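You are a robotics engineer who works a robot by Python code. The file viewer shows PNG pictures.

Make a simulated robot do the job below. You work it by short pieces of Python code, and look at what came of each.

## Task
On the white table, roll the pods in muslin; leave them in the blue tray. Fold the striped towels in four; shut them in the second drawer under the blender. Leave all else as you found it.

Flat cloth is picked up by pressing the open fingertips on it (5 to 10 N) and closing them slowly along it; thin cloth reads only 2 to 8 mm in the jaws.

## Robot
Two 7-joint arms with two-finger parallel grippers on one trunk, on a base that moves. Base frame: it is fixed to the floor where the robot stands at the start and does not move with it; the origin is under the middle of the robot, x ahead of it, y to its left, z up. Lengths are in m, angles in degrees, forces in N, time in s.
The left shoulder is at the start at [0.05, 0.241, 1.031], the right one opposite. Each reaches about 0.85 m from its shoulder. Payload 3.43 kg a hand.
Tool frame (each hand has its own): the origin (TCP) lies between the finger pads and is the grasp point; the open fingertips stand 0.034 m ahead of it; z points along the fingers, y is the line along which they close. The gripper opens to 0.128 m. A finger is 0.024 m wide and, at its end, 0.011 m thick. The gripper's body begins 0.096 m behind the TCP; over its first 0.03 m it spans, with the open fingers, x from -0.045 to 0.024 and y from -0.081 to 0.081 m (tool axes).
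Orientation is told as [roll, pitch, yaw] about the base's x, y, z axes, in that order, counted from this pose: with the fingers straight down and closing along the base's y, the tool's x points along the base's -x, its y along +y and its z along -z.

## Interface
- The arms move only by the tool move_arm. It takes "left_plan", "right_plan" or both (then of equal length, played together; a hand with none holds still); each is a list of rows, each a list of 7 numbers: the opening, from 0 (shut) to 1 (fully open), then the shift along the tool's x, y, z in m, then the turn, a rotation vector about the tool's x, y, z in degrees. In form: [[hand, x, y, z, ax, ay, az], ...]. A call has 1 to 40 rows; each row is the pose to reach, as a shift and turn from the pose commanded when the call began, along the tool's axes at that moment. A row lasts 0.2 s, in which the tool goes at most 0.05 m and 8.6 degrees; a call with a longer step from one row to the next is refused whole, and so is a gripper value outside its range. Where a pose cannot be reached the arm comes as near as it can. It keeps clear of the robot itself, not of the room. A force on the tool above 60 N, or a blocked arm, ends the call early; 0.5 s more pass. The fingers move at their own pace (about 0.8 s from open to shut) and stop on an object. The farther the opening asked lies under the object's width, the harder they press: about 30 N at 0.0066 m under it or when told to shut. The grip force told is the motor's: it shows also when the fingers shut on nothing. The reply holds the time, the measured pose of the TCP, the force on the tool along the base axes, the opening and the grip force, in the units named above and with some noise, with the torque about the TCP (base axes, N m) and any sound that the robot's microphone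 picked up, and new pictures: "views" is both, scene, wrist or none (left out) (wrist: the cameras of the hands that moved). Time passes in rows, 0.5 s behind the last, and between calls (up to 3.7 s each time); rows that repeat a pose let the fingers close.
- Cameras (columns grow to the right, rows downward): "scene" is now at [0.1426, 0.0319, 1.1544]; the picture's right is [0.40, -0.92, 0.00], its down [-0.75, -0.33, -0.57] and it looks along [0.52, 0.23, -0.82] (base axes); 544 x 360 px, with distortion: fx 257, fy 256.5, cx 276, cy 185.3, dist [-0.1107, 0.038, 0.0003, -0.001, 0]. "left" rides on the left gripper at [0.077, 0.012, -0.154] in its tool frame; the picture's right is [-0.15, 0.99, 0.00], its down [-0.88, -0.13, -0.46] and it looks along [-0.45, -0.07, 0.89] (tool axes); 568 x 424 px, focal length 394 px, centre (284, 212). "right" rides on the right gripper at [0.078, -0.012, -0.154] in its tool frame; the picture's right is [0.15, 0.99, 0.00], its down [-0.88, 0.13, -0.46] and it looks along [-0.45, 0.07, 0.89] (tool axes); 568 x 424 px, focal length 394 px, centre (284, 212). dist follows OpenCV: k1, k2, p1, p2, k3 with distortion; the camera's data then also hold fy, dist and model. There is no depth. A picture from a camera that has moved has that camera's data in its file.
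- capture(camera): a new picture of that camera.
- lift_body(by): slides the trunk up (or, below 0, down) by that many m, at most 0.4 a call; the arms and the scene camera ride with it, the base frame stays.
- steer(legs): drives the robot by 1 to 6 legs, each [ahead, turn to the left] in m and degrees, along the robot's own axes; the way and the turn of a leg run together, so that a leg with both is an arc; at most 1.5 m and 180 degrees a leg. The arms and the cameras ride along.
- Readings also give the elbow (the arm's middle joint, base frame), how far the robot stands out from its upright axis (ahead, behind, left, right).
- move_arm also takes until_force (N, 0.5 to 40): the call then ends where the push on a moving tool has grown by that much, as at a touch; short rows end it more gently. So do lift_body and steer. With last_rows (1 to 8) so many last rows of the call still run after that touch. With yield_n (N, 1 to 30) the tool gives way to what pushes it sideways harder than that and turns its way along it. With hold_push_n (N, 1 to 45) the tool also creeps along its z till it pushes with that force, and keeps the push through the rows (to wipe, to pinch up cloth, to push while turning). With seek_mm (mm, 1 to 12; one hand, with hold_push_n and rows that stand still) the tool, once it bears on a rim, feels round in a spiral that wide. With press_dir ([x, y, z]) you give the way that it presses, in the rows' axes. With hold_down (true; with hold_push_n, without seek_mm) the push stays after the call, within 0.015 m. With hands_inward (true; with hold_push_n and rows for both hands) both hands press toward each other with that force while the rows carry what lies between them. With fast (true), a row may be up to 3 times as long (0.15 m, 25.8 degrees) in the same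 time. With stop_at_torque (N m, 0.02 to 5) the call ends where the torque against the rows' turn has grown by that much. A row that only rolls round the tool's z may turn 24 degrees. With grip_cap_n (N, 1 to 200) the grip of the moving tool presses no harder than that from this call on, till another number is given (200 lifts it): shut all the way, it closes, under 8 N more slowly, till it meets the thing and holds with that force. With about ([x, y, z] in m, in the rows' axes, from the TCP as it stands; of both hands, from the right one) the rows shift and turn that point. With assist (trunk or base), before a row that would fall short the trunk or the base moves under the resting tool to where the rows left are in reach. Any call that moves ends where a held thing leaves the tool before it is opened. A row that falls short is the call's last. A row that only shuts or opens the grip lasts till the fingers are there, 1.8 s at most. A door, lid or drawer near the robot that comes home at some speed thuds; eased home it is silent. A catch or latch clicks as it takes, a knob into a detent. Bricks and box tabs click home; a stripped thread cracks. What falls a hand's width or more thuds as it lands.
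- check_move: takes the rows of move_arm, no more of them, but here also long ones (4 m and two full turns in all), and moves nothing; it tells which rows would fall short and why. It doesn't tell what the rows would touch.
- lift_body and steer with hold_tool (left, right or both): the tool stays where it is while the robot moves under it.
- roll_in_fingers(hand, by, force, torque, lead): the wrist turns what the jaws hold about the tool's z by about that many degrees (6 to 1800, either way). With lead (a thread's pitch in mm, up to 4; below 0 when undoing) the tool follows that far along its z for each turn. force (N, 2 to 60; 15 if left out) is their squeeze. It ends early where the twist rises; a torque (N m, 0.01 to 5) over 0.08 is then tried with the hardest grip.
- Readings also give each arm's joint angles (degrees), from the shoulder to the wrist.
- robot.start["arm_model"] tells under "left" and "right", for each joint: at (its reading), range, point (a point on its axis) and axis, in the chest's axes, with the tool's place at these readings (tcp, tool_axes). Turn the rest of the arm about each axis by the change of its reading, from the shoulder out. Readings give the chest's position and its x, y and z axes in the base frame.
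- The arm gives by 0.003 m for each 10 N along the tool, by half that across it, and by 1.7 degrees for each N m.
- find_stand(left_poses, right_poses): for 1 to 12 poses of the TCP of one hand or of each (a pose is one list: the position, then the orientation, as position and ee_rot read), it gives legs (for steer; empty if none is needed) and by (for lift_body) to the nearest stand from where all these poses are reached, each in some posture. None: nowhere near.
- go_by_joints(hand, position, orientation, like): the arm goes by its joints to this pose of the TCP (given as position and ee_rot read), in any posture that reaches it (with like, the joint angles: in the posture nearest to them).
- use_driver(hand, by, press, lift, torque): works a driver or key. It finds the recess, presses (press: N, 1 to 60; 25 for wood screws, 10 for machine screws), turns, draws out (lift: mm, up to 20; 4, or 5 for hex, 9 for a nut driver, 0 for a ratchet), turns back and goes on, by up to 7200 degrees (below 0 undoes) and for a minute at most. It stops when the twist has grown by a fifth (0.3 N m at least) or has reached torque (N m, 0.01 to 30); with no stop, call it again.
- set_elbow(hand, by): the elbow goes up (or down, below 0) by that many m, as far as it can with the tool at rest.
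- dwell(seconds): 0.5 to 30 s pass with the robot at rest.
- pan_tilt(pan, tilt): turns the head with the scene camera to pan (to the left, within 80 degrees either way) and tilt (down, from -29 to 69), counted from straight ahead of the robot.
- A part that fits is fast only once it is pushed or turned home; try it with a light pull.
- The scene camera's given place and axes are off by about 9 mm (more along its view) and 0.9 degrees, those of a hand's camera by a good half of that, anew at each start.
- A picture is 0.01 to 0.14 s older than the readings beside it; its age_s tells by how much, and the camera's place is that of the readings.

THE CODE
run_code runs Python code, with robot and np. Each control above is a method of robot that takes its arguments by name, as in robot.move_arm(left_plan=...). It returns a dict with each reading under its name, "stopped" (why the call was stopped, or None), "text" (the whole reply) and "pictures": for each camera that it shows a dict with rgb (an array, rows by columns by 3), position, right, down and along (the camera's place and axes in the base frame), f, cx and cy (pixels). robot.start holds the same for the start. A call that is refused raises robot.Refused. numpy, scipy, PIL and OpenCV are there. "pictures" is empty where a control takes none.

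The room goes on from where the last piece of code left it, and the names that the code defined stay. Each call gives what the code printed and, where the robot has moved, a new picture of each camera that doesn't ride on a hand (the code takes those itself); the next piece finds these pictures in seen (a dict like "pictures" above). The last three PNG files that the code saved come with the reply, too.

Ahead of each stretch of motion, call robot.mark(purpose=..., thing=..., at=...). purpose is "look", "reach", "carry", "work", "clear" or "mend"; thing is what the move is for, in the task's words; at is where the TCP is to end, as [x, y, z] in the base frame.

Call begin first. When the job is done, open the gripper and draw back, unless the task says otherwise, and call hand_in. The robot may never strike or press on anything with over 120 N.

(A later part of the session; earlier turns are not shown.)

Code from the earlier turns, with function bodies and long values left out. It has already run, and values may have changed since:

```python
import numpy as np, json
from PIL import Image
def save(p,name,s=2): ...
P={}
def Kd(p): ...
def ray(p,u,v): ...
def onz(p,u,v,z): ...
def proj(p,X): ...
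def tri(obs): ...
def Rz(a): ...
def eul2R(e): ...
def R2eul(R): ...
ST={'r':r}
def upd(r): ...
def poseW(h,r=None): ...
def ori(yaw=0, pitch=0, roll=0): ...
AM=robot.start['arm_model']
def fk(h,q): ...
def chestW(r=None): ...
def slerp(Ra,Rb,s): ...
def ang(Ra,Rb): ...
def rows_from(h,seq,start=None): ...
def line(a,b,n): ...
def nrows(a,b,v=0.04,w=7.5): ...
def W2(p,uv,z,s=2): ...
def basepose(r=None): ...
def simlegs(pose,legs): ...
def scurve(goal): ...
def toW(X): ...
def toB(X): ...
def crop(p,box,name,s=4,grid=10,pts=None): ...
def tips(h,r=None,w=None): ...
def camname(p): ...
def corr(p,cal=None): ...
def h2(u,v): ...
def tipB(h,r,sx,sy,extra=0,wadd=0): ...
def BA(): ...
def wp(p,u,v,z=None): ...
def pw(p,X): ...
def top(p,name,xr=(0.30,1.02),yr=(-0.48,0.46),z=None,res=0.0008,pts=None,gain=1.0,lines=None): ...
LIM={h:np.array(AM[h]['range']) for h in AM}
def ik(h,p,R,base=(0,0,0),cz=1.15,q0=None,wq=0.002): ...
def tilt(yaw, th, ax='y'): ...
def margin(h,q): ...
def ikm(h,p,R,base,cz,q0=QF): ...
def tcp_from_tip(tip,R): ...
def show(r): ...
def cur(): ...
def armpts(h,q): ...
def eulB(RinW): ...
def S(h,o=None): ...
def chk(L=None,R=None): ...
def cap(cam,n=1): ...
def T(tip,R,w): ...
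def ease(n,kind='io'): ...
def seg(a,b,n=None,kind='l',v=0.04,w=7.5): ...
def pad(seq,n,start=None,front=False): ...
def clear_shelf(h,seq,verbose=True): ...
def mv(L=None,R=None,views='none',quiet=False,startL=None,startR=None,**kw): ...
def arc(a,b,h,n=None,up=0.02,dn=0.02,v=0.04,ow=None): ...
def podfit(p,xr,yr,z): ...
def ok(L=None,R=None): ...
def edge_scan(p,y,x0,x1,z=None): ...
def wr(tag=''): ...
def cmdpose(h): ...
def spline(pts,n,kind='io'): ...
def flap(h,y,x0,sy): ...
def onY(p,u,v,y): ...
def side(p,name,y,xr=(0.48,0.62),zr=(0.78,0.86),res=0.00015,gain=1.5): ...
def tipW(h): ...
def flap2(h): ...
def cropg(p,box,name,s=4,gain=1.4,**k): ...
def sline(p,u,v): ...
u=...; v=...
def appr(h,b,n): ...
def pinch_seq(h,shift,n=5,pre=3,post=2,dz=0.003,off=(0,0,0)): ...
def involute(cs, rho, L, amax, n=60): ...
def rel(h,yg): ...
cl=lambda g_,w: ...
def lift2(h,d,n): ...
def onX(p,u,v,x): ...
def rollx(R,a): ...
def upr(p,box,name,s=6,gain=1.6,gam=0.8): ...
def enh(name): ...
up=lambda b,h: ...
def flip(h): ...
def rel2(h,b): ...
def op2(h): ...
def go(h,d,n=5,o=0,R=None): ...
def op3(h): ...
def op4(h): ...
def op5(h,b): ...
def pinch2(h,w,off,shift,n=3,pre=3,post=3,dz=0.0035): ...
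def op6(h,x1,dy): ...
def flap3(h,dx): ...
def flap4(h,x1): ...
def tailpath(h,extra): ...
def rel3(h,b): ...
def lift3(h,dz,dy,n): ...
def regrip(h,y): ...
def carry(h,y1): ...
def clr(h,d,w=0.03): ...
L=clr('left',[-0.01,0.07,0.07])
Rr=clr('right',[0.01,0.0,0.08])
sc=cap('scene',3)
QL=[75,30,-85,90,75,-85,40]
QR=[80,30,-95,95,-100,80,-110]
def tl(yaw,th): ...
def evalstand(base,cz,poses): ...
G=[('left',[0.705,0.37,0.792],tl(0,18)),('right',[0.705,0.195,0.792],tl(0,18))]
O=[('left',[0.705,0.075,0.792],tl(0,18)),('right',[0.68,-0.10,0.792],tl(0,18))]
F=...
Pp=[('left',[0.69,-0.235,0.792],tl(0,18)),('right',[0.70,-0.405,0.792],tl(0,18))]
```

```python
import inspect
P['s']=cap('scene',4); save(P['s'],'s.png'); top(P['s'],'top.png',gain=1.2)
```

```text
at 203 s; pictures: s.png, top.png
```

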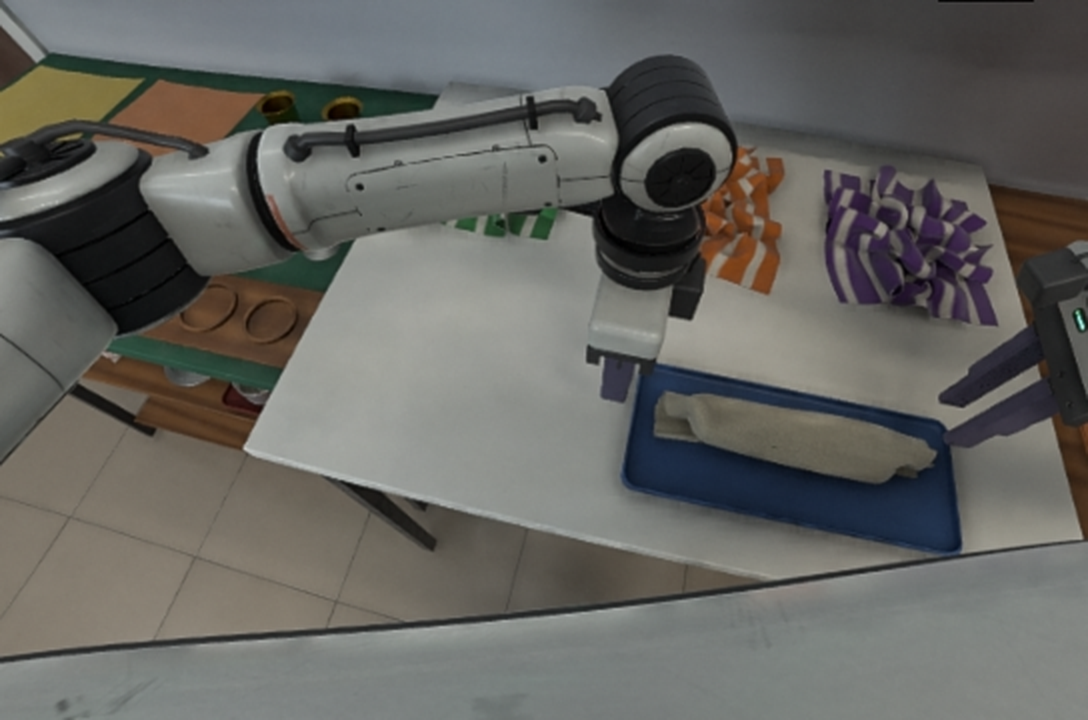

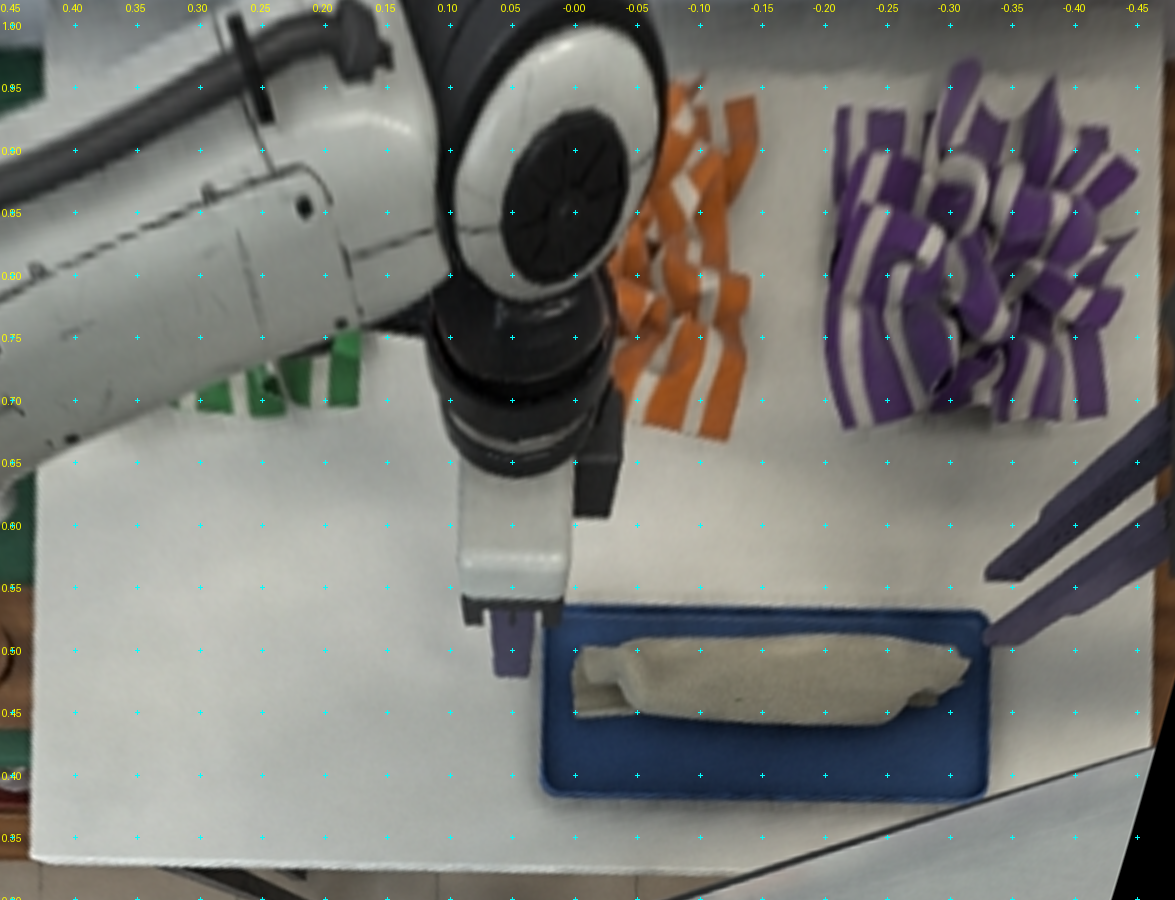

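```python
print([(k,v.get('cam'),np.round(toW(v['position']),2).tolist()) for k,v in P.items()])
save(P['s0'],'s0.png'); save(P['b'],'b.png')
print(ST['r']['text'])
```

```text
[('a', None, [-0.45, 0.26, 1.19]), ('b', None, [-0.56, 0.19, 1.2]), ('c', None, [-0.51, 0.07, 1.2]), ('s0', None, [-0.54, 0.15, 1.15]), ('d', None, [-0.27, 0.08, 1.31]), ('e', None, [-0.22, 0.14, 1.31]), ('f', None, [-0.22, 0.14, 1.31]), ('g', None, [0.15, 0.0, 1.28]), ('gl', 'left', [0.25, 0.31, 1.09]), ('gr', 'right', [0.25, -0.33, 1.08]), ('h', None, [0.22, 0.06, 1.32]), ('l1', 'left', [0.52, 0.35, 1.04]), ('r2', 'right', [0.42, -0.11, 1.03]), ('r3', 'right', [0.42, -0.1, 0.99]), ('r4', 'right', [0.56, 0.26, 0.98]), ('r5', 'right', [0.48, -0.03, 0.99]), ('r6', 'right', [0.53, 0.26, 0.98]), ('r7', 'right', [0.4, -0.06, 1.02]), ('r8', 'right', [0.43, -0.09, 0.99]), ('r9', 'right', [0.55, 0.26, 1.0]), ('r10', 'right', [0.6, 0.15, 0.98]), ('l10', 'left', [0.63, 0.37, 0.98]), ('l', 'left', [0.48, 0.13, 1.06]), ('r', 'right', [0.47, -0.2, 1.07]), ('s', 'scene', [0.22, 0.06, 1.32])]
t: 203.2
left_position: [-0.8401, -0.1969, 0.9037]
left_ee_rot: [0.2, -0.4, 107.1]
left_contact_force: [-0.2, -1.1, 0.4]
left_moment: [0.37, 0.15, -0.05]
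left_width: 0.0304
left_grasp_force: 0.0
left_joint angles: [75.2, -2.6, -85.8, 88.2, 74.9, -93.8, -19.9]
left_elbow: [-0.643, -0.425, 1.123]
right_position: [-0.958, 0.1052, 0.9127]
right_ee_rot: [0.1, 0.3, 107.5]
right_contact_force: [-1.9, -0.4, -0.7]
right_moment: [0.15, -0.31, 0.0]
right_width: 0.0307
right_grasp_force: 0.1
right_joint angles: [80.0, 98.4, -92.3, 130.7, -96.8, 79.6, -37.9]
right_elbow: [-0.836, 0.376, 1.204]
left joints allow a turn about the tool's z of: [150.0, -200.0]
right joints allow a turn about the tool's z of: [210.0, -130.0]
trunk travel left (down, up): [-0.372, 0.03]
robot x, y, heading: [-0.4847, -0.0505, -143.1]
stands out: [0.44, 0.28, 0.29, 0.61]
chest position: [-0.4874, -0.0508, 1.2003]
chest axes: [[-0.8012, -0.5984, -0.0001], [0.5984, -0.8012, 0.0001], [-0.0001, 0.0, 1.0]]
head pan, tilt: [-5.9, 62.0]
at 203 s; pictures: s0.png, b.png
```

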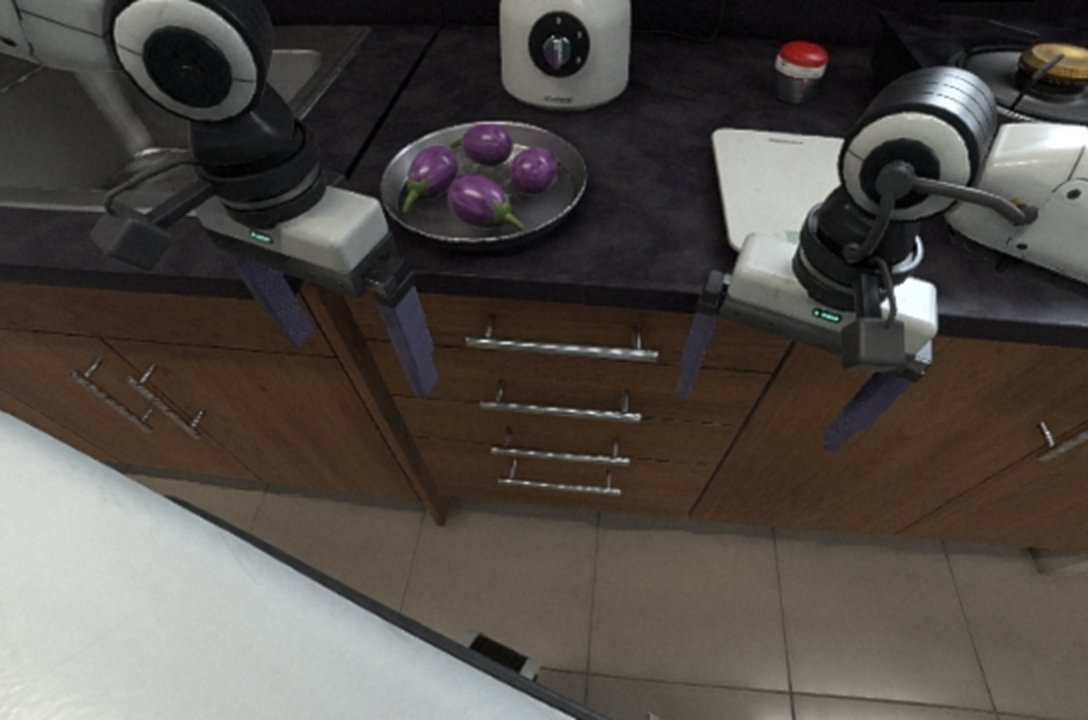

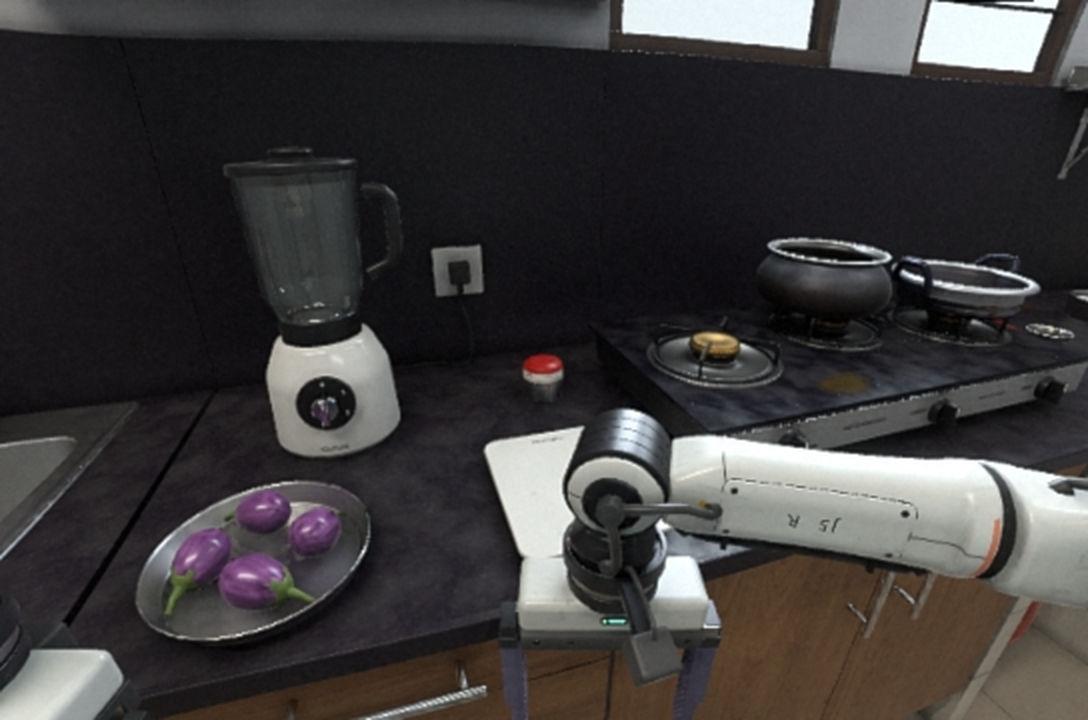

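```python
top(P['g'],'tg.png',xr=(0.62,1.02),yr=(-0.48,0.46),res=0.0007,gain=1.2)
top(P['h'],'th.png',xr=(0.62,1.02),yr=(-0.48,0.46),res=0.0007,gain=1.2)
im=np.hstack([P['gl']['rgb'],P['gr']['rgb']]); Image.fromarray(np.clip(im*1.2,0,255).astype(np.uint8)).resize((1704,636),Image.LANCZOS).save('gw.png')
```

```text
at 203 s; pictures: tg.png, th.png, gw.png
```

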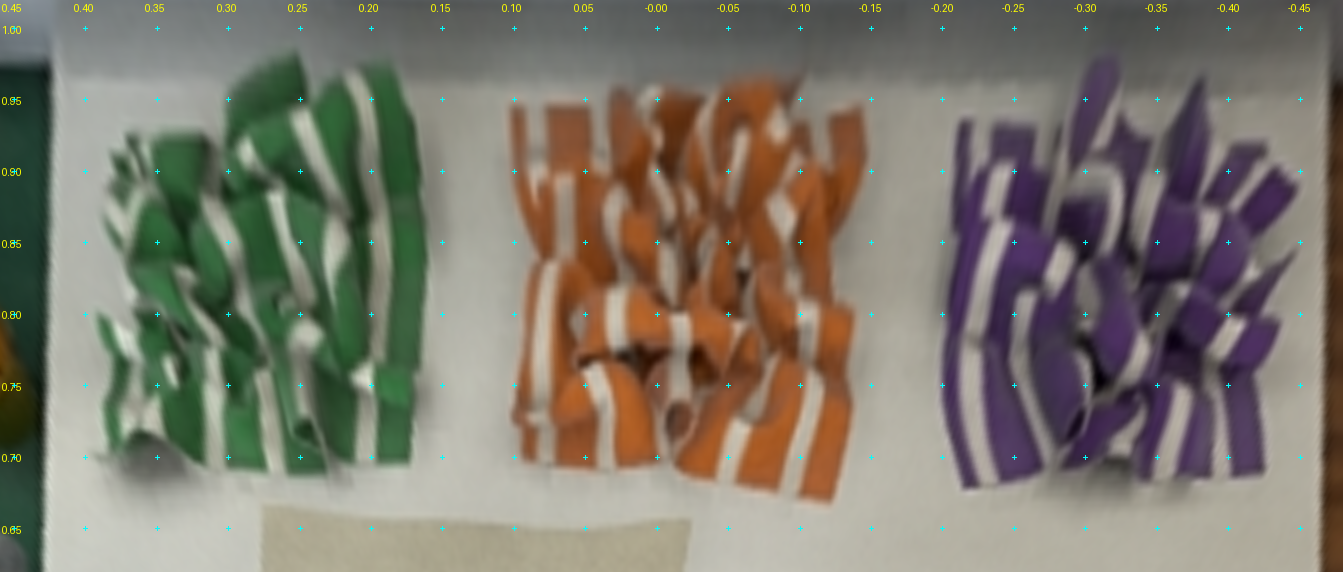

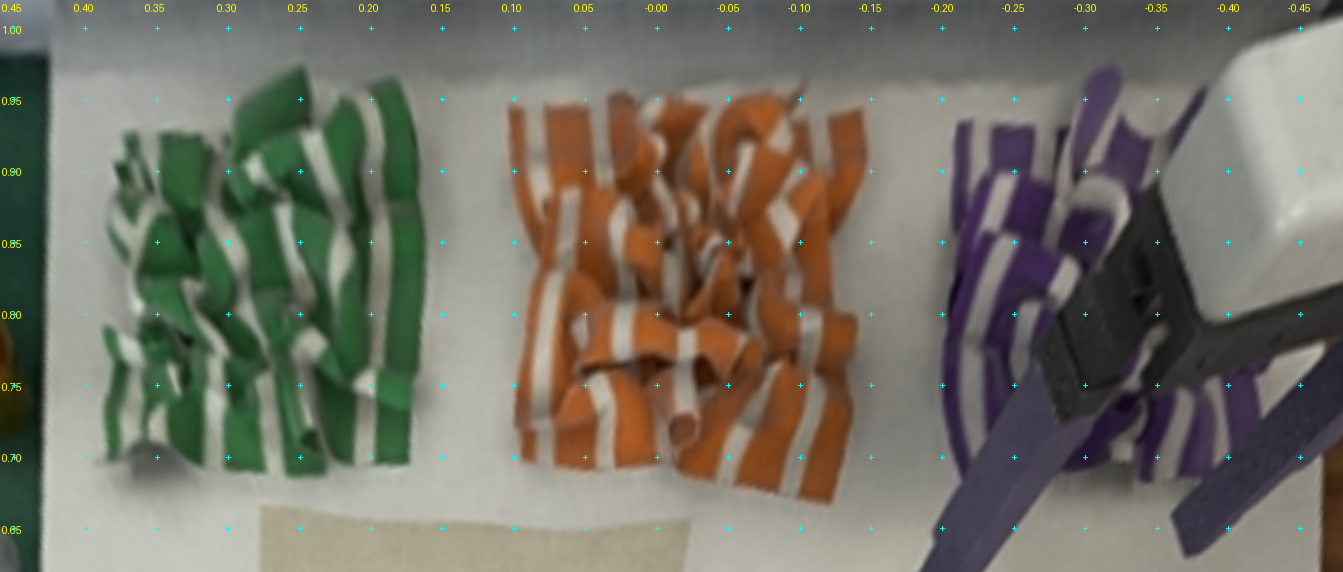

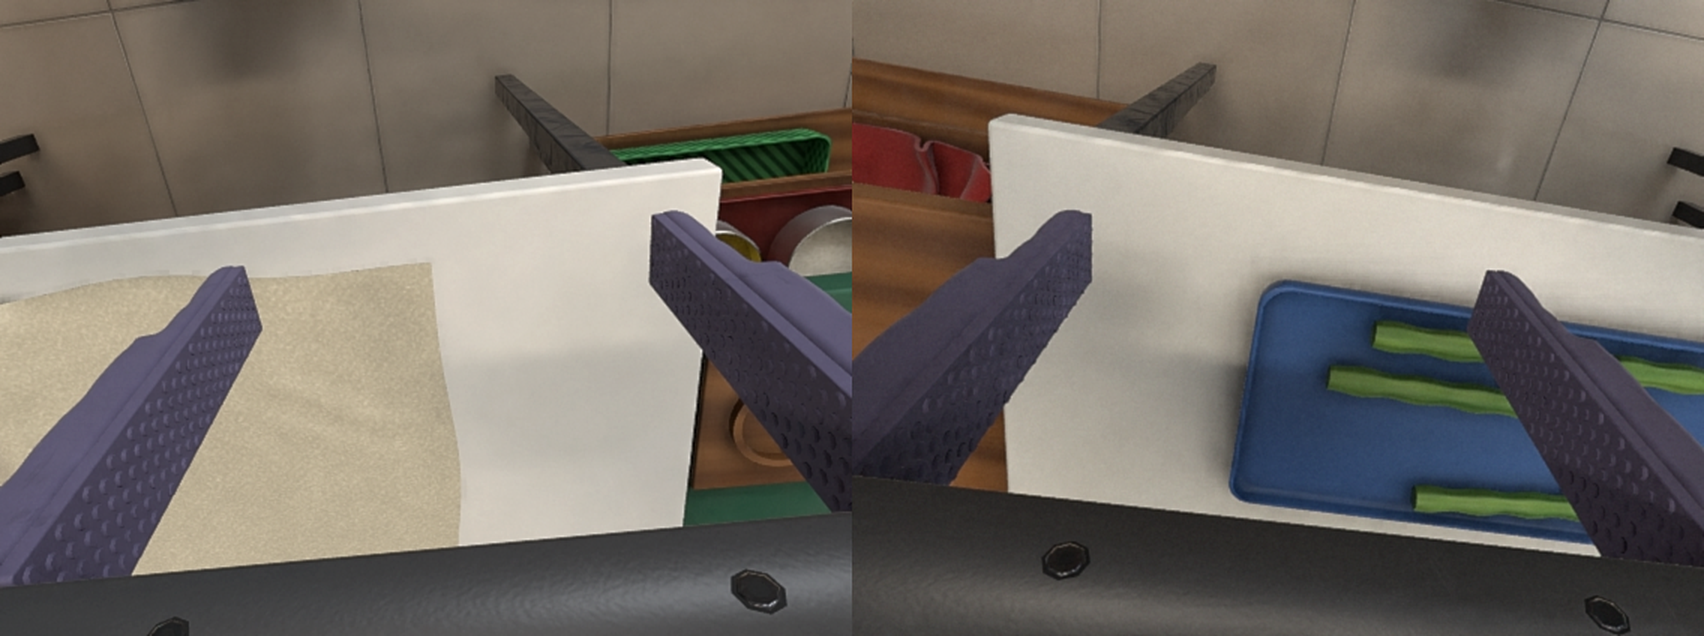

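```python
print(LIM['left'].round(0).tolist()); print(LIM['right'].round(0).tolist())
print([np.round(x,3).tolist() for x in AM['left']['point']], QL,QR)
def ev(base,cz,poses,qs=None):
    out=[]; qs=qs or {'left':np.array(ST['r']['left_joint angles']),'right':np.array(ST['r']['right_joint angles'])}
    qs=dict(qs)
    for h,p,R in poses:
        tcp=tcp_from_tip(p,R)
        q,e1,e2,pts=ik(h,tcp,R,base,cz,qs[h]); qs[h]=q
        balls=[(pts[5],0.062),(pts[3],0.075)]+[(pts[3]+(pts[5]-pts[3])*s,0.055) for s in(0.25,0.5,0.75)]+[(tcp+R@np.array([0.08,0,-0.154]),0.04),(tcp+R@np.array([0,0.07,-0.11]),0.03),(tcp+R@np.array([0,-0.07,-0.11]),0.03)]
        sh=min(np.hypot(max(0.672-c[0],0),max(1.146-c[2],c[2]-1.17,0))-rad for c,rad in balls)
        print('  ',h[0],np.round(p,3),'q',q.round().astype(int).tolist(),'m%d'%margin(h,q),'err %.0f %.1f'%(e1*1000,e2),'shelf %.3f'%sh,'wrist',pts[5].round(2),'elb',pts[3].round(2))
def lean(th=0,ro=0,yaw=-90): return rollx(tilt(yaw,th),ro)
print(lean(0,20)[:,2])
for base,cz in[((0.135,0.041,18),1.15),((0.15,0.046,15),1.15)]:
    print(base,cz)
    ev(base,cz,[('left',(0.725,0.375,0.792),lean(0,0)),('right',(0.722,0.187,0.792),lean(0,15)),
       ('left',(0.56,0.36,0.82),lean(15,0)),('right',(0.56,0.11,0.82),lean(15,10)),
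       ('left',(0.50,0.36,1.0),lean(25,0)),('right',(0.50,0.11,1.0),lean(25,10)),
       ('left',(0.48,0.36,1.17),lean(35,0)),('right',(0.48,0.11,1.17),lean(35,10)),
       ('left',(0.64,0.36,0.97),lean(35,0)),('right',(0.64,0.11,0.97),lean(35,10)),
       ('left',(0.48,0.36,0.80),lean(0,0)),('right',(0.48,0.11,0.80),lean(0,0))])
```

```text
[[-66.0, 170.0], [-23.0, 147.0], [-147.0, 147.0], [2.0, 144.0], [-164.0, 164.0], [-115.0, 115.0], [-172.0, 172.0]]
[[-66.0, 170.0], [-23.0, 147.0], [-147.0, 147.0], [2.0, 144.0], [-164.0, 164.0], [-115.0, 115.0], [-172.0, 172.0]]
[[0.05, 0.177, 0.0], [0.05, 0.241, 0.0], [0.07, 0.32, 0.045], [0.136, 0.501, 0.146], [0.207, 0.444, 0.11], [0.323, 0.3, 0.022], [0.323, 0.3, -0.033]] [75, 30, -85, 90, 75, -85, 40] [80, 30, -95, 95, -100, 80, -110]
[ 0.      0.342  -0.9397]
(0.135, 0.041, 18) 1.15
   l [0.725 0.375 0.792] q [81, -6, -81, 8, 79, -80, -94] m5 err 8 2.6 shelf 0.021 wrist [0.71 0.37 1.06] elb [0.41 0.33 1.11]
   r [0.722 0.187 0.792] q [78, 14, -87, 56, -92, 71, -31] m36 err 0 0.0 shelf 0.027 wrist [0.72 0.12 1.05] elb [ 0.56 -0.13  1.09]
   l [0.56 0.36 0.82] q [82, -5, -81, 3, 83, -98, -100] m1 err 92 30.7 shelf 0.017 wrist [0.7  0.4  1.07] elb [0.41 0.33 1.11]
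   r [0.56 0.11 0.82] q [76, 32, -90, 120, -121, 85, 18] m24 err 0 0.0 shelf 0.058 wrist [0.49 0.06 1.08] elb [ 0.56 -0.23  1.08]
   l [0.5  0.36 1.  ] q [80, 55, -58, 128, 80, -97, -40] m15 err 0 0.0 shelf 0.139 wrist [0.39 0.36 1.24] elb [0.21 0.58 1.13]
   r [0.5  0.11 1.  ] q [98, 21, -76, 131, -99, 106, 37] m8 err 0 0.0 shelf 0.035 wrist [0.39 0.07 1.24] elb [ 0.56 -0.17  1.19]
   l [0.48 0.36 1.17] q [100, 51, -47, 122, 95, -109, -38] m5 err 0 0.0 shelf 0.239 wrist [0.33 0.36 1.39] elb [0.23 0.57 1.2 ]
   r [0.48 0.11 1.17] q [124, 15, -66, 118, -80, 114, 35] m1 err 0 0.0 shelf 0.148 wrist [0.33 0.07 1.39] elb [ 0.51 -0.16  1.33]
   l [0.64 0.36 0.97] q [77, 44, -66, 109, 62, -81, -47] m33 err 0 0.0 shelf 0.030 wrist [0.49 0.36 1.19] elb [0.27 0.55 1.11]
   r [0.64 0.11 0.97] q [101, 30, -93, 121, -117, 90, 22] m23 err 0 0.0 shelf 0.031 wrist [0.49 0.07 1.19] elb [ 0.56 -0.22  1.2 ]
   l [0.48 0.36 0.8 ] q [67, 46, -76, 109, 74, -92, -47] m22 err 0 0.0 shelf 0.145 wrist [0.48 0.36 1.07] elb [0.25 0.55 1.06]
   r [0.48 0.11 0.8 ] q [82, 22, -97, 113, -101, 84, 20] m30 err 0 0.0 shelf 0.040 wrist [0.48 0.11 1.07] elb [ 0.56 -0.18  1.1 ]
(0.15, 0.046, 15) 1.15
   l [0.725 0.375 0.792] q [79, 7, -82, 28, 79, -84, -84] m26 err 0 0.0 shelf 0.022 wrist [0.72 0.37 1.06] elb [0.43 0.39 1.1 ]
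   r [0.722 0.187 0.792] q [78, 11, -87, 58, -93, 71, -30] m34 err 0 0.0 shelf 0.027 wrist [0.72 0.12 1.05] elb [ 0.56 -0.14  1.09]
   l [0.56 0.36 0.82] q [69, 51, -78, 114, 65, -81, -43] m30 err 0 0.0 shelf 0.131 wrist [0.49 0.36 1.08] elb [0.27 0.56 1.08]
   r [0.56 0.11 0.82] q [76, 28, -90, 120, -122, 85, 19] m23 err 0 0.0 shelf 0.056 wrist [0.49 0.06 1.08] elb [ 0.56 -0.23  1.08]
   l [0.5  0.36 1.  ] q [86, 63, -63, 134, 84, -94, -36] m10 err 0 0.0 shelf 0.139 wrist [0.39 0.36 1.24] elb [0.22 0.59 1.15]
   r [0.5  0.11 1.  ] q [98, 17, -75, 132, -99, 106, 38] m8 err 0 0.0 shelf 0.032 wrist [0.39 0.07 1.24] elb [ 0.57 -0.17  1.2 ]
   l [0.48 0.36 1.17] q [107, 58, -51, 126, 101, -107, -35] m8 err 0 0.0 shelf 0.239 wrist [0.33 0.36 1.39] elb [0.23 0.58 1.21]
   r [0.48 0.11 1.17] q [124, 12, -64, 118, -80, 114, 36] m1 err 0 0.0 shelf 0.148 wrist [0.33 0.07 1.39] elb [ 0.51 -0.15  1.33]
   l [0.64 0.36 0.97] q [81, 51, -71, 116, 64, -79, -42] m28 err 0 0.0 shelf 0.030 wrist [0.49 0.36 1.19] elb [0.28 0.57 1.12]
   r [0.64 0.11 0.97] q [101, 27, -93, 121, -117, 90, 23] m22 err 0 0.0 shelf 0.031 wrist [0.49 0.07 1.19] elb [ 0.56 -0.22  1.2 ]
   l [0.48 0.36 0.8 ] q [70, 52, -82, 115, 76, -88, -43] m26 err 0 0.0 shelf 0.145 wrist [0.48 0.36 1.07] elb [0.26 0.57 1.08]
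   r [0.48 0.11 0.8 ] q [81, 19, -97, 114, -101, 85, 21] m30 err 0 0.0 shelf 0.038 wrist [0.48 0.11 1.07] elb [ 0.57 -0.18  1.1 ]
at 203 s; pictures: none, as the robot has not moved
```

```python
save(P['f'],'f.png'); save(P['h'],'h.png')
for base,cz in[((0.145,0.04,8),1.17)]:
    print(base,cz)
    ev(base,cz,[('left',(0.725,0.375,0.792),lean(0,0)),('right',(0.722,0.187,0.792),lean(0,15)),
       ('left',(0.56,0.34,0.82),lean(15,0)),('right',(0.56,0.10,0.82),lean(15,10)),
       ('left',(0.52,0.34,1.0),lean(25,0)),('right',(0.52,0.10,1.0),lean(25,10)),
       ('left',(0.50,0.34,1.17),lean(35,0)),('right',(0.50,0.10,1.17),lean(35,10)),
       ('left',(0.50,0.34,1.17),lean(35,-15)),('right',(0.50,0.10,1.17),lean(35,25)),
       ('left',(0.66,0.34,0.97),lean(35,0)),('right',(0.66,0.10,0.97),lean(35,10)),
       ('left',(0.48,0.34,0.80),lean(0,0)),('right',(0.48,0.10,0.80),lean(0,0))])
```

```text
(0.145, 0.04, 8) 1.17
   l [0.725 0.375 0.792] q [76, 22, -81, 44, 79, -83, -77] m31 err 0 0.0 shelf 0.022 wrist [0.72 0.37 1.06] elb [0.43 0.42 1.1 ]
   r [0.722 0.187 0.792] q [77, -6, -87, 35, -91, 70, -43] m16 err 0 0.0 shelf 0.026 wrist [0.72 0.12 1.05] elb [ 0.52 -0.1   1.1 ]
   l [0.56 0.34 0.82] q [66, 59, -79, 119, 63, -78, -37] m25 err 0 0.0 shelf 0.131 wrist [0.49 0.34 1.08] elb [0.29 0.56 1.1 ]
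   r [0.56 0.1  0.82] q [72, 21, -90, 113, -124, 84, 12] m31 err 0 0.0 shelf 0.090 wrist [0.49 0.05 1.08] elb [ 0.52 -0.24  1.08]
   l [0.52 0.34 1.  ] q [83, 69, -65, 137, 81, -92, -32] m7 err 0 0.0 shelf 0.119 wrist [0.41 0.34 1.24] elb [0.25 0.58 1.16]
   r [0.52 0.1  1.  ] q [91, 14, -76, 126, -108, 104, 27] m10 err 0 0.0 shelf 0.059 wrist [0.41 0.06 1.24] elb [ 0.54 -0.21  1.18]
   l [0.5  0.34 1.17] q [105, 64, -52, 130, 99, -107, -31] m7 err 0 0.0 shelf 0.223 wrist [0.35 0.34 1.39] elb [0.26 0.57 1.22]
   r [0.5  0.1  1.17] q [115, 8, -63, 117, -90, 114, 28] m1 err 0 0.0 shelf 0.141 wrist [0.35 0.06 1.39] elb [ 0.51 -0.18  1.31]
   l [0.5  0.34 1.17] q [100, 75, -49, 128, 106, -94, -35] m15 err 0 0.0 shelf 0.219 wrist [0.35 0.4  1.38] elb [0.21 0.59 1.2 ]
   r [0.5  0.1  1.17] q [109, 16, -58, 128, -95, 107, 35] m7 err 0 0.0 shelf 0.114 wrist [0.35 0.01 1.37] elb [ 0.52 -0.22  1.28]
   l [0.66 0.34 0.97] q [79, 57, -73, 118, 61, -78, -38] m26 err 0 0.0 shelf 0.011 wrist [0.51 0.34 1.19] elb [0.31 0.56 1.14]
   r [0.66 0.1  0.97] q [92, 20, -89, 112, -124, 88, 13] m26 err 0 0.0 shelf 0.012 wrist [0.51 0.06 1.19] elb [ 0.54 -0.24  1.18]
   l [0.48 0.34 0.8 ] q [67, 60, -83, 120, 73, -84, -38] m23 err 0 0.0 shelf 0.145 wrist [0.48 0.34 1.07] elb [0.28 0.56 1.1 ]
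   r [0.48 0.1  0.8 ] q [74, 12, -93, 106, -106, 88, 13] m27 err 0 0.0 shelf 0.082 wrist [0.48 0.1  1.07] elb [ 0.53 -0.2   1.09]
at 203 s; pictures: f.png, h.png
```

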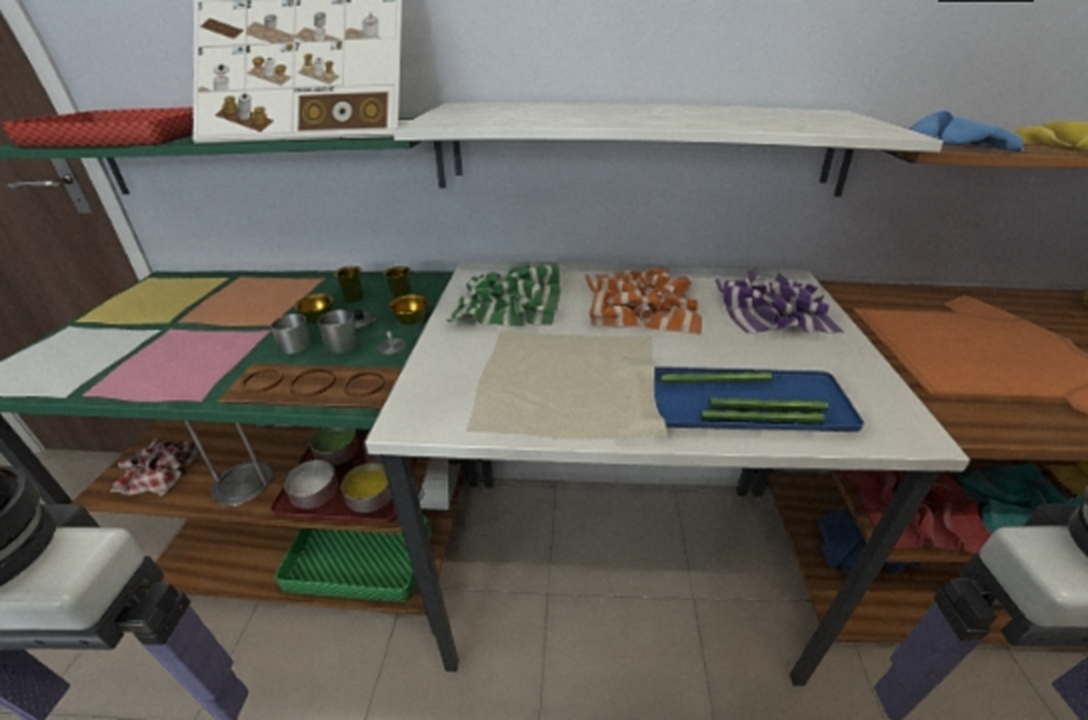

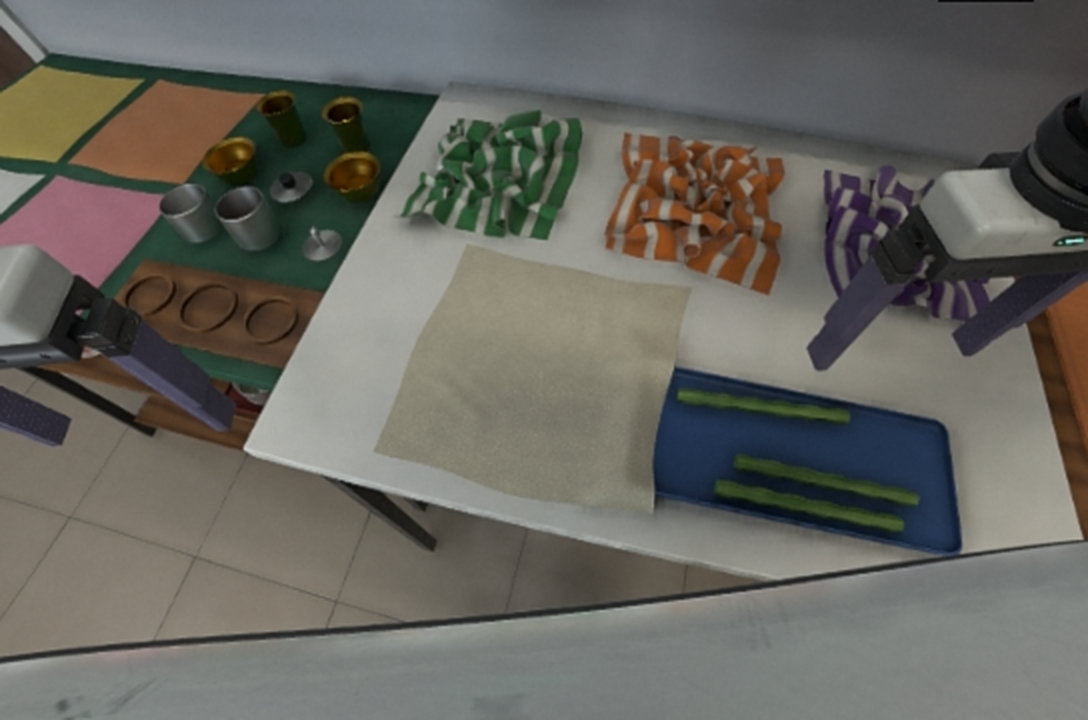

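```python
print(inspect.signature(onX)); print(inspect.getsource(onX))
cropg(P['f'],(170,40,260,110),'c1.png',s=10,gain=1.2)
for k in 'cde':
    print(k, pw(P[k],(0.672,0.43,1.15)))
u,v=pw(P['d'],(0.8,0.43,1.12)); cropg(P['d'],(int(u)-45,int(v)-35,int(u)+45,int(v)+35),'c2.png',s=10,gain=1.2)
cropg(P['h'],(185,45,300,130),'c3.png',s=9,gain=1.3)
```

```text
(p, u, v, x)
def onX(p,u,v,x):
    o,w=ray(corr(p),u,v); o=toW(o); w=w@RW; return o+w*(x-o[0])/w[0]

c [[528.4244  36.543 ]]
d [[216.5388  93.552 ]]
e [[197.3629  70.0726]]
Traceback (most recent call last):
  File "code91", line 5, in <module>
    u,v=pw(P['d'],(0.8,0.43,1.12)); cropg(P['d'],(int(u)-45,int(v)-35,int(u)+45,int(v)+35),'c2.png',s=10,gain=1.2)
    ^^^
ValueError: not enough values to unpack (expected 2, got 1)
at 203 s; pictures: c1.png
```

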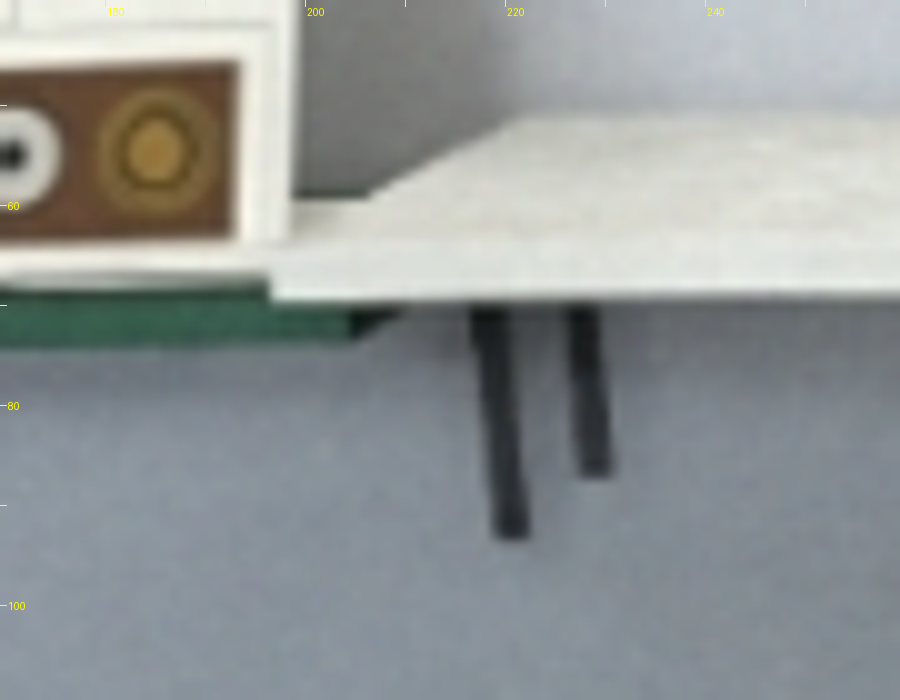

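```python
for x in(1.0,1.03):
    print(x,onX(P['f'],220,93,x).round(3),onX(P['f'],228.5,86.5,x).round(3),onX(P['f'],227,70,x).round(3))
print('green shelf corner bottom', onY(P['f'],204,73.5,0.44).round(3), 'top',onY(P['f'],204,68,0.44).round(3))
cropg(P['h'],(190,85,290,130),'c3.png',s=11,gain=1.3)
cropg(P['f'],(215,128,290,170),'c2.png',s=14,gain=1.3)
u,v=pw(P['g'],(0.72,0.28,0.79))[0]; cropg(P['g'],(int(u)-50,int(v)-30,int(u)+50,int(v)+20),'c1.png',s=11,gain=1.3)
```

```text
1.0 [1.    0.446 0.988] [1.    0.402 1.018] [1.    0.402 1.091]
1.03 [1.03  0.453 0.98 ] [1.03  0.409 1.011] [1.03  0.409 1.086]
green shelf corner bottom [0.773 0.44  1.12 ] top [0.782 0.44  1.138]
at 203 s; pictures: c3.png, c2.png, c1.png
```

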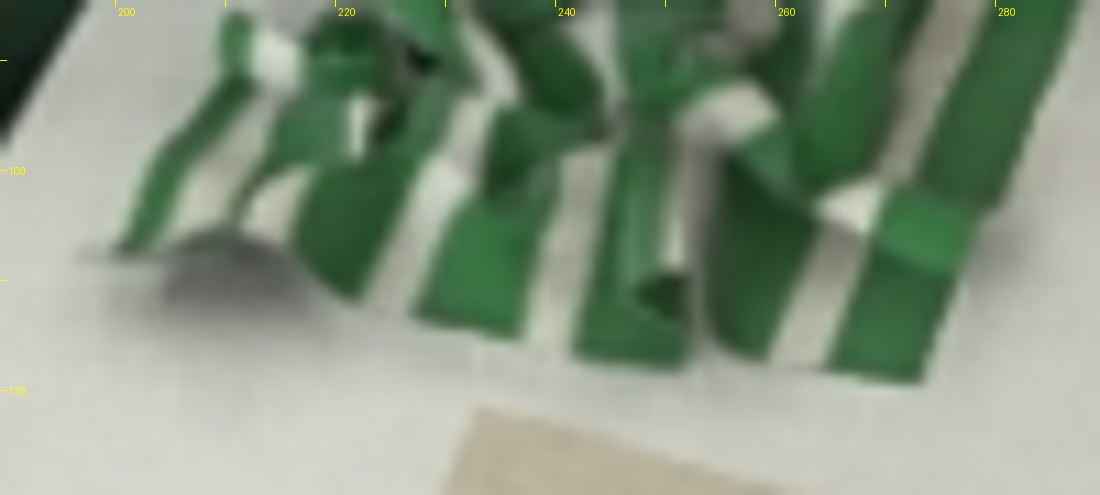

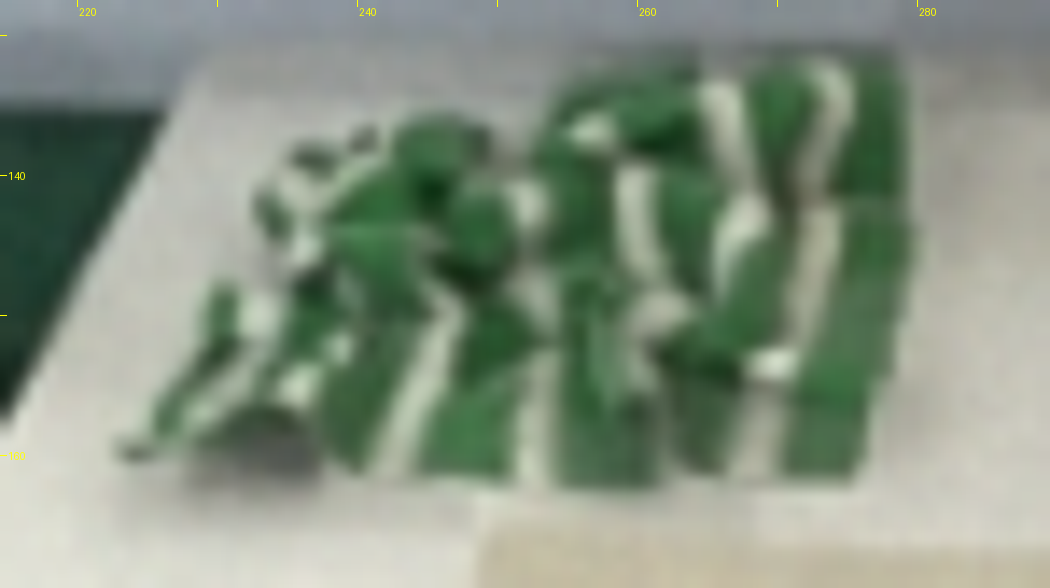

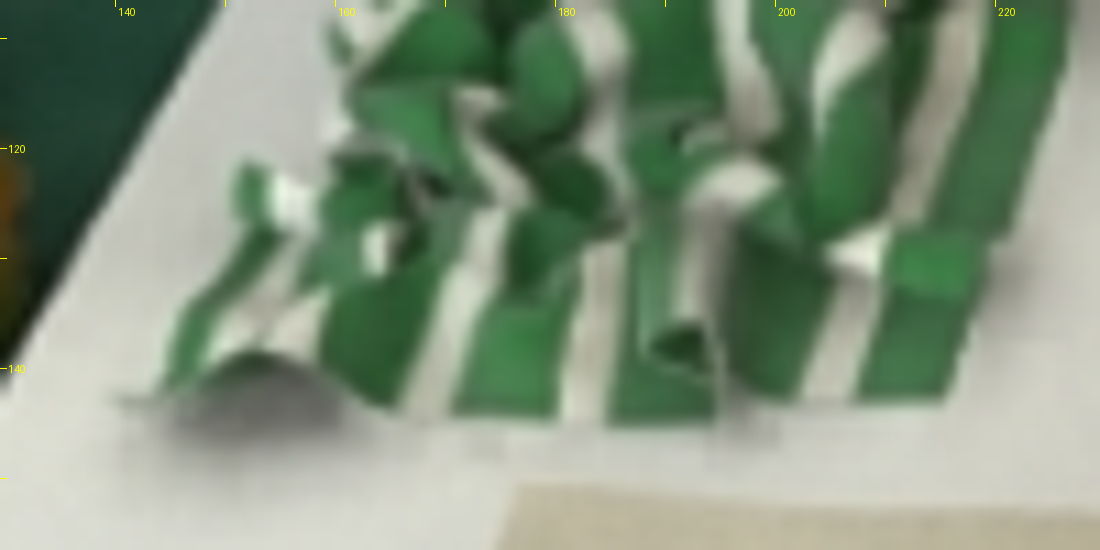

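```python
def triW(obs):
    X,e=tri([(corr(p),u,v) for p,u,v in obs]); return toW(X).round(4),np.round(np.array(e)*1000,1)
print('corner',triW([(P['h'],196.5,107.6),(P['f'],223,159.7),(P['g'],140,143)]))
print('arch top',triW([(P['h'],210.5,105.7),(P['f'],233.5,156.6),(P['g'],153,138.5)]))
print('stripe3 right',triW([(P['h'],227,113.2),(P['f'],244,161.2),(P['g'],170.5,144)]))
print('right corner',triW([(P['h'],273.3,119),(P['f'],275.5,161.7),(P['g'],215.3,142.8)]))
print('ridge r',triW([(P['h'],278,103),(P['f'],277.5,152.5),(P['g'],218.5,127.5)]))
print('far ridge l',triW([(P['h'],210,86),(P['f'],230,147.8),(P['g'],151.5,121.5)]))
for k in('l10','r10','l1','r4'):
    print(k,pw(P[k],(0.68,0.37,0.82)),pw(P[k],(0.70,0.18,0.79)))
im=np.hstack([P['l10']['rgb'],P['r10']['rgb']]); Image.fromarray(np.clip(im*1.2,0,255).astype(np.uint8)).resize((1704,636),Image.LANCZOS).save('gw.png')
```

```text
corner (array([0.6858, 0.3854, 0.8029]), array([1.5, 0.3, 1.2]))
arch top (array([0.6863, 0.3414, 0.8176]), array([1.2, 0.6, 1. ]))
stripe3 right (array([0.6895, 0.3004, 0.7944]), array([0.9, 0.5, 1.1]))
right corner (array([0.6971, 0.1738, 0.7904]), array([0.3, 0.1, 0.3]))
ridge r (array([0.7367, 0.1677, 0.8123]), array([1.7, 1. , 0.8]))
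far ridge l (array([0.7573, 0.3681, 0.821 ]), array([1.4, 0.1, 1.5]))
l10 [[446.6673 -14.8765]] [[454.4967 336.2363]]
r10 [[ 1348.6053 -2336.1614]] [[547.4046 -54.0159]]
l1 [[ 661.2154 -110.8202]] [[577.8614 231.5611]]
r4 [[ 840.2713 -450.9567]] [[528.1096 206.3724]]
at 203 s; pictures: gw.png
```

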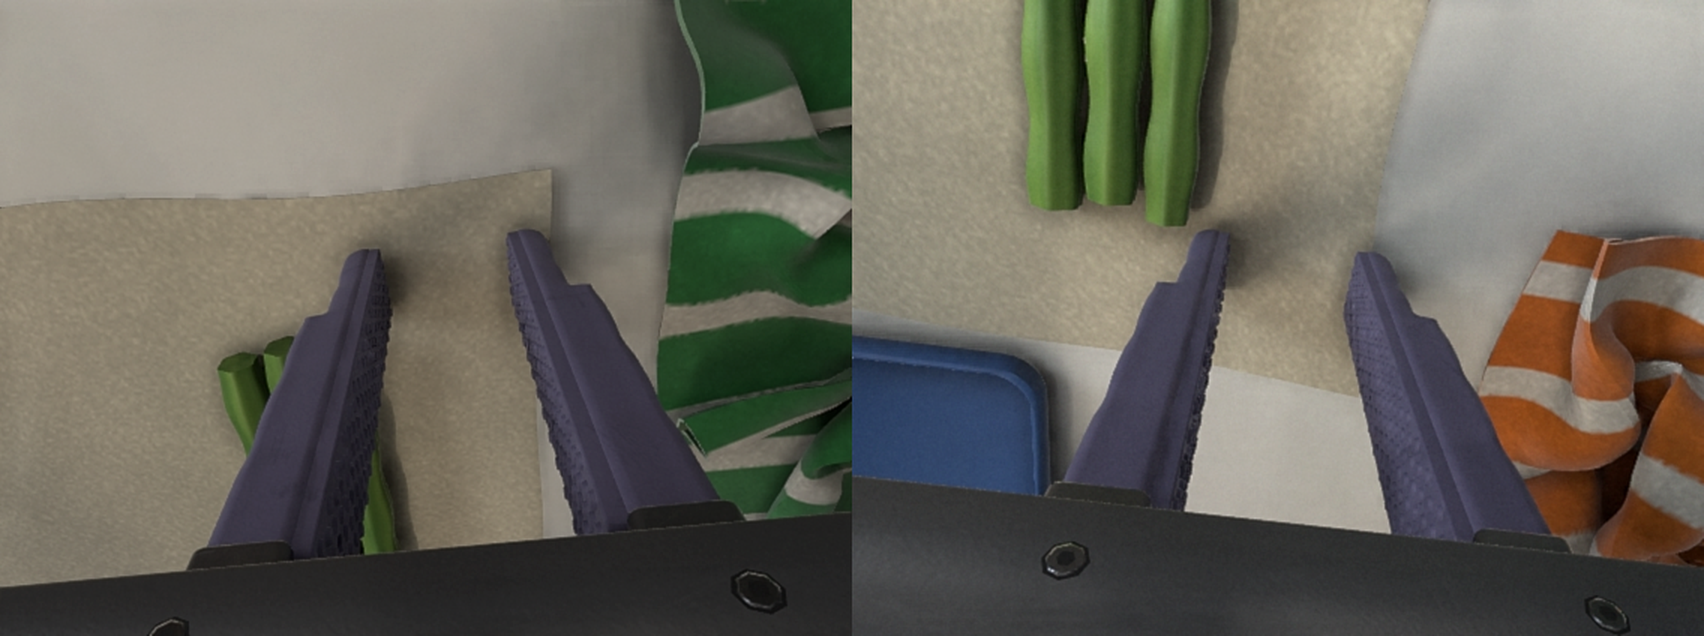

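```python
print(simlegs(basepose(),[[0.064,-9.5]]))
ev((0.147,0.04,9),1.2,[('left',(0.66,0.37,0.83),lean(22,12)),('right',(0.67,0.194,0.825),lean(22,12)),('left',(0.708,0.371,0.792),lean(0,12)),('right',(0.718,0.194,0.792),lean(0,12))])
robot.mark(purpose='reach',thing='green striped towel',at=list(toB((0.71,0.28,0.825))))
r=upd(robot.steer(legs=[[0.064,-9.5]])); show(r)
r=upd(robot.pan_tilt(pan=18,tilt=55)); P['s']=cap('scene',2); save(P['s'],'s.png')
```

```text
[0.1467 0.0397 8.8   ]
   l [0.66 0.37 0.83] q [75, 45, -93, 101, 52, -74, -38] m41 err 0 0.0 shelf 0.072 wrist [0.56 0.32 1.07] elb [0.35 0.52 1.14]
   r [0.67  0.194 0.825] q [73, 5, -92, 81, -129, 72, 3] m28 err 0 0.0 shelf 0.066 wrist [0.57 0.14 1.07] elb [ 0.53 -0.15  1.11]
   l [0.708 0.371 0.792] q [74, 19, -87, 51, 69, -83, -65] m31 err 0 0.0 shelf 0.026 wrist [0.71 0.31 1.06] elb [0.43 0.41 1.12]
   r [0.718 0.194 0.792] q [71, -11, -75, 28, -106, 73, -45] m11 err 0 0.0 shelf 0.023 wrist [0.72 0.14 1.06] elb [ 0.5  -0.07  1.11]
left tcp [0.5293 0.0031 0.9038] tip [0.5294 0.003  0.8698] eul [   0.1   -0.2 -100.8] w 0.0304 g 0.1 F [ 0.9 -0.1 -0.2] q [75, -3, -86, 88, 75, -94, -20]
right tcp [ 0.4926 -0.3188  0.9125] tip [ 0.4926 -0.3186  0.8785] eul [   0.1    0.3 -100.4] w 0.0307 g 0.1 F [ 0.9 -0.6  0.2] q [80, 98, -92, 131, -97, 80, -38]
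t 204.5 base [0.149 0.041 8.9  ] cz 1.2003 stopped None
at 206 s; pictures: scene, s.png
```

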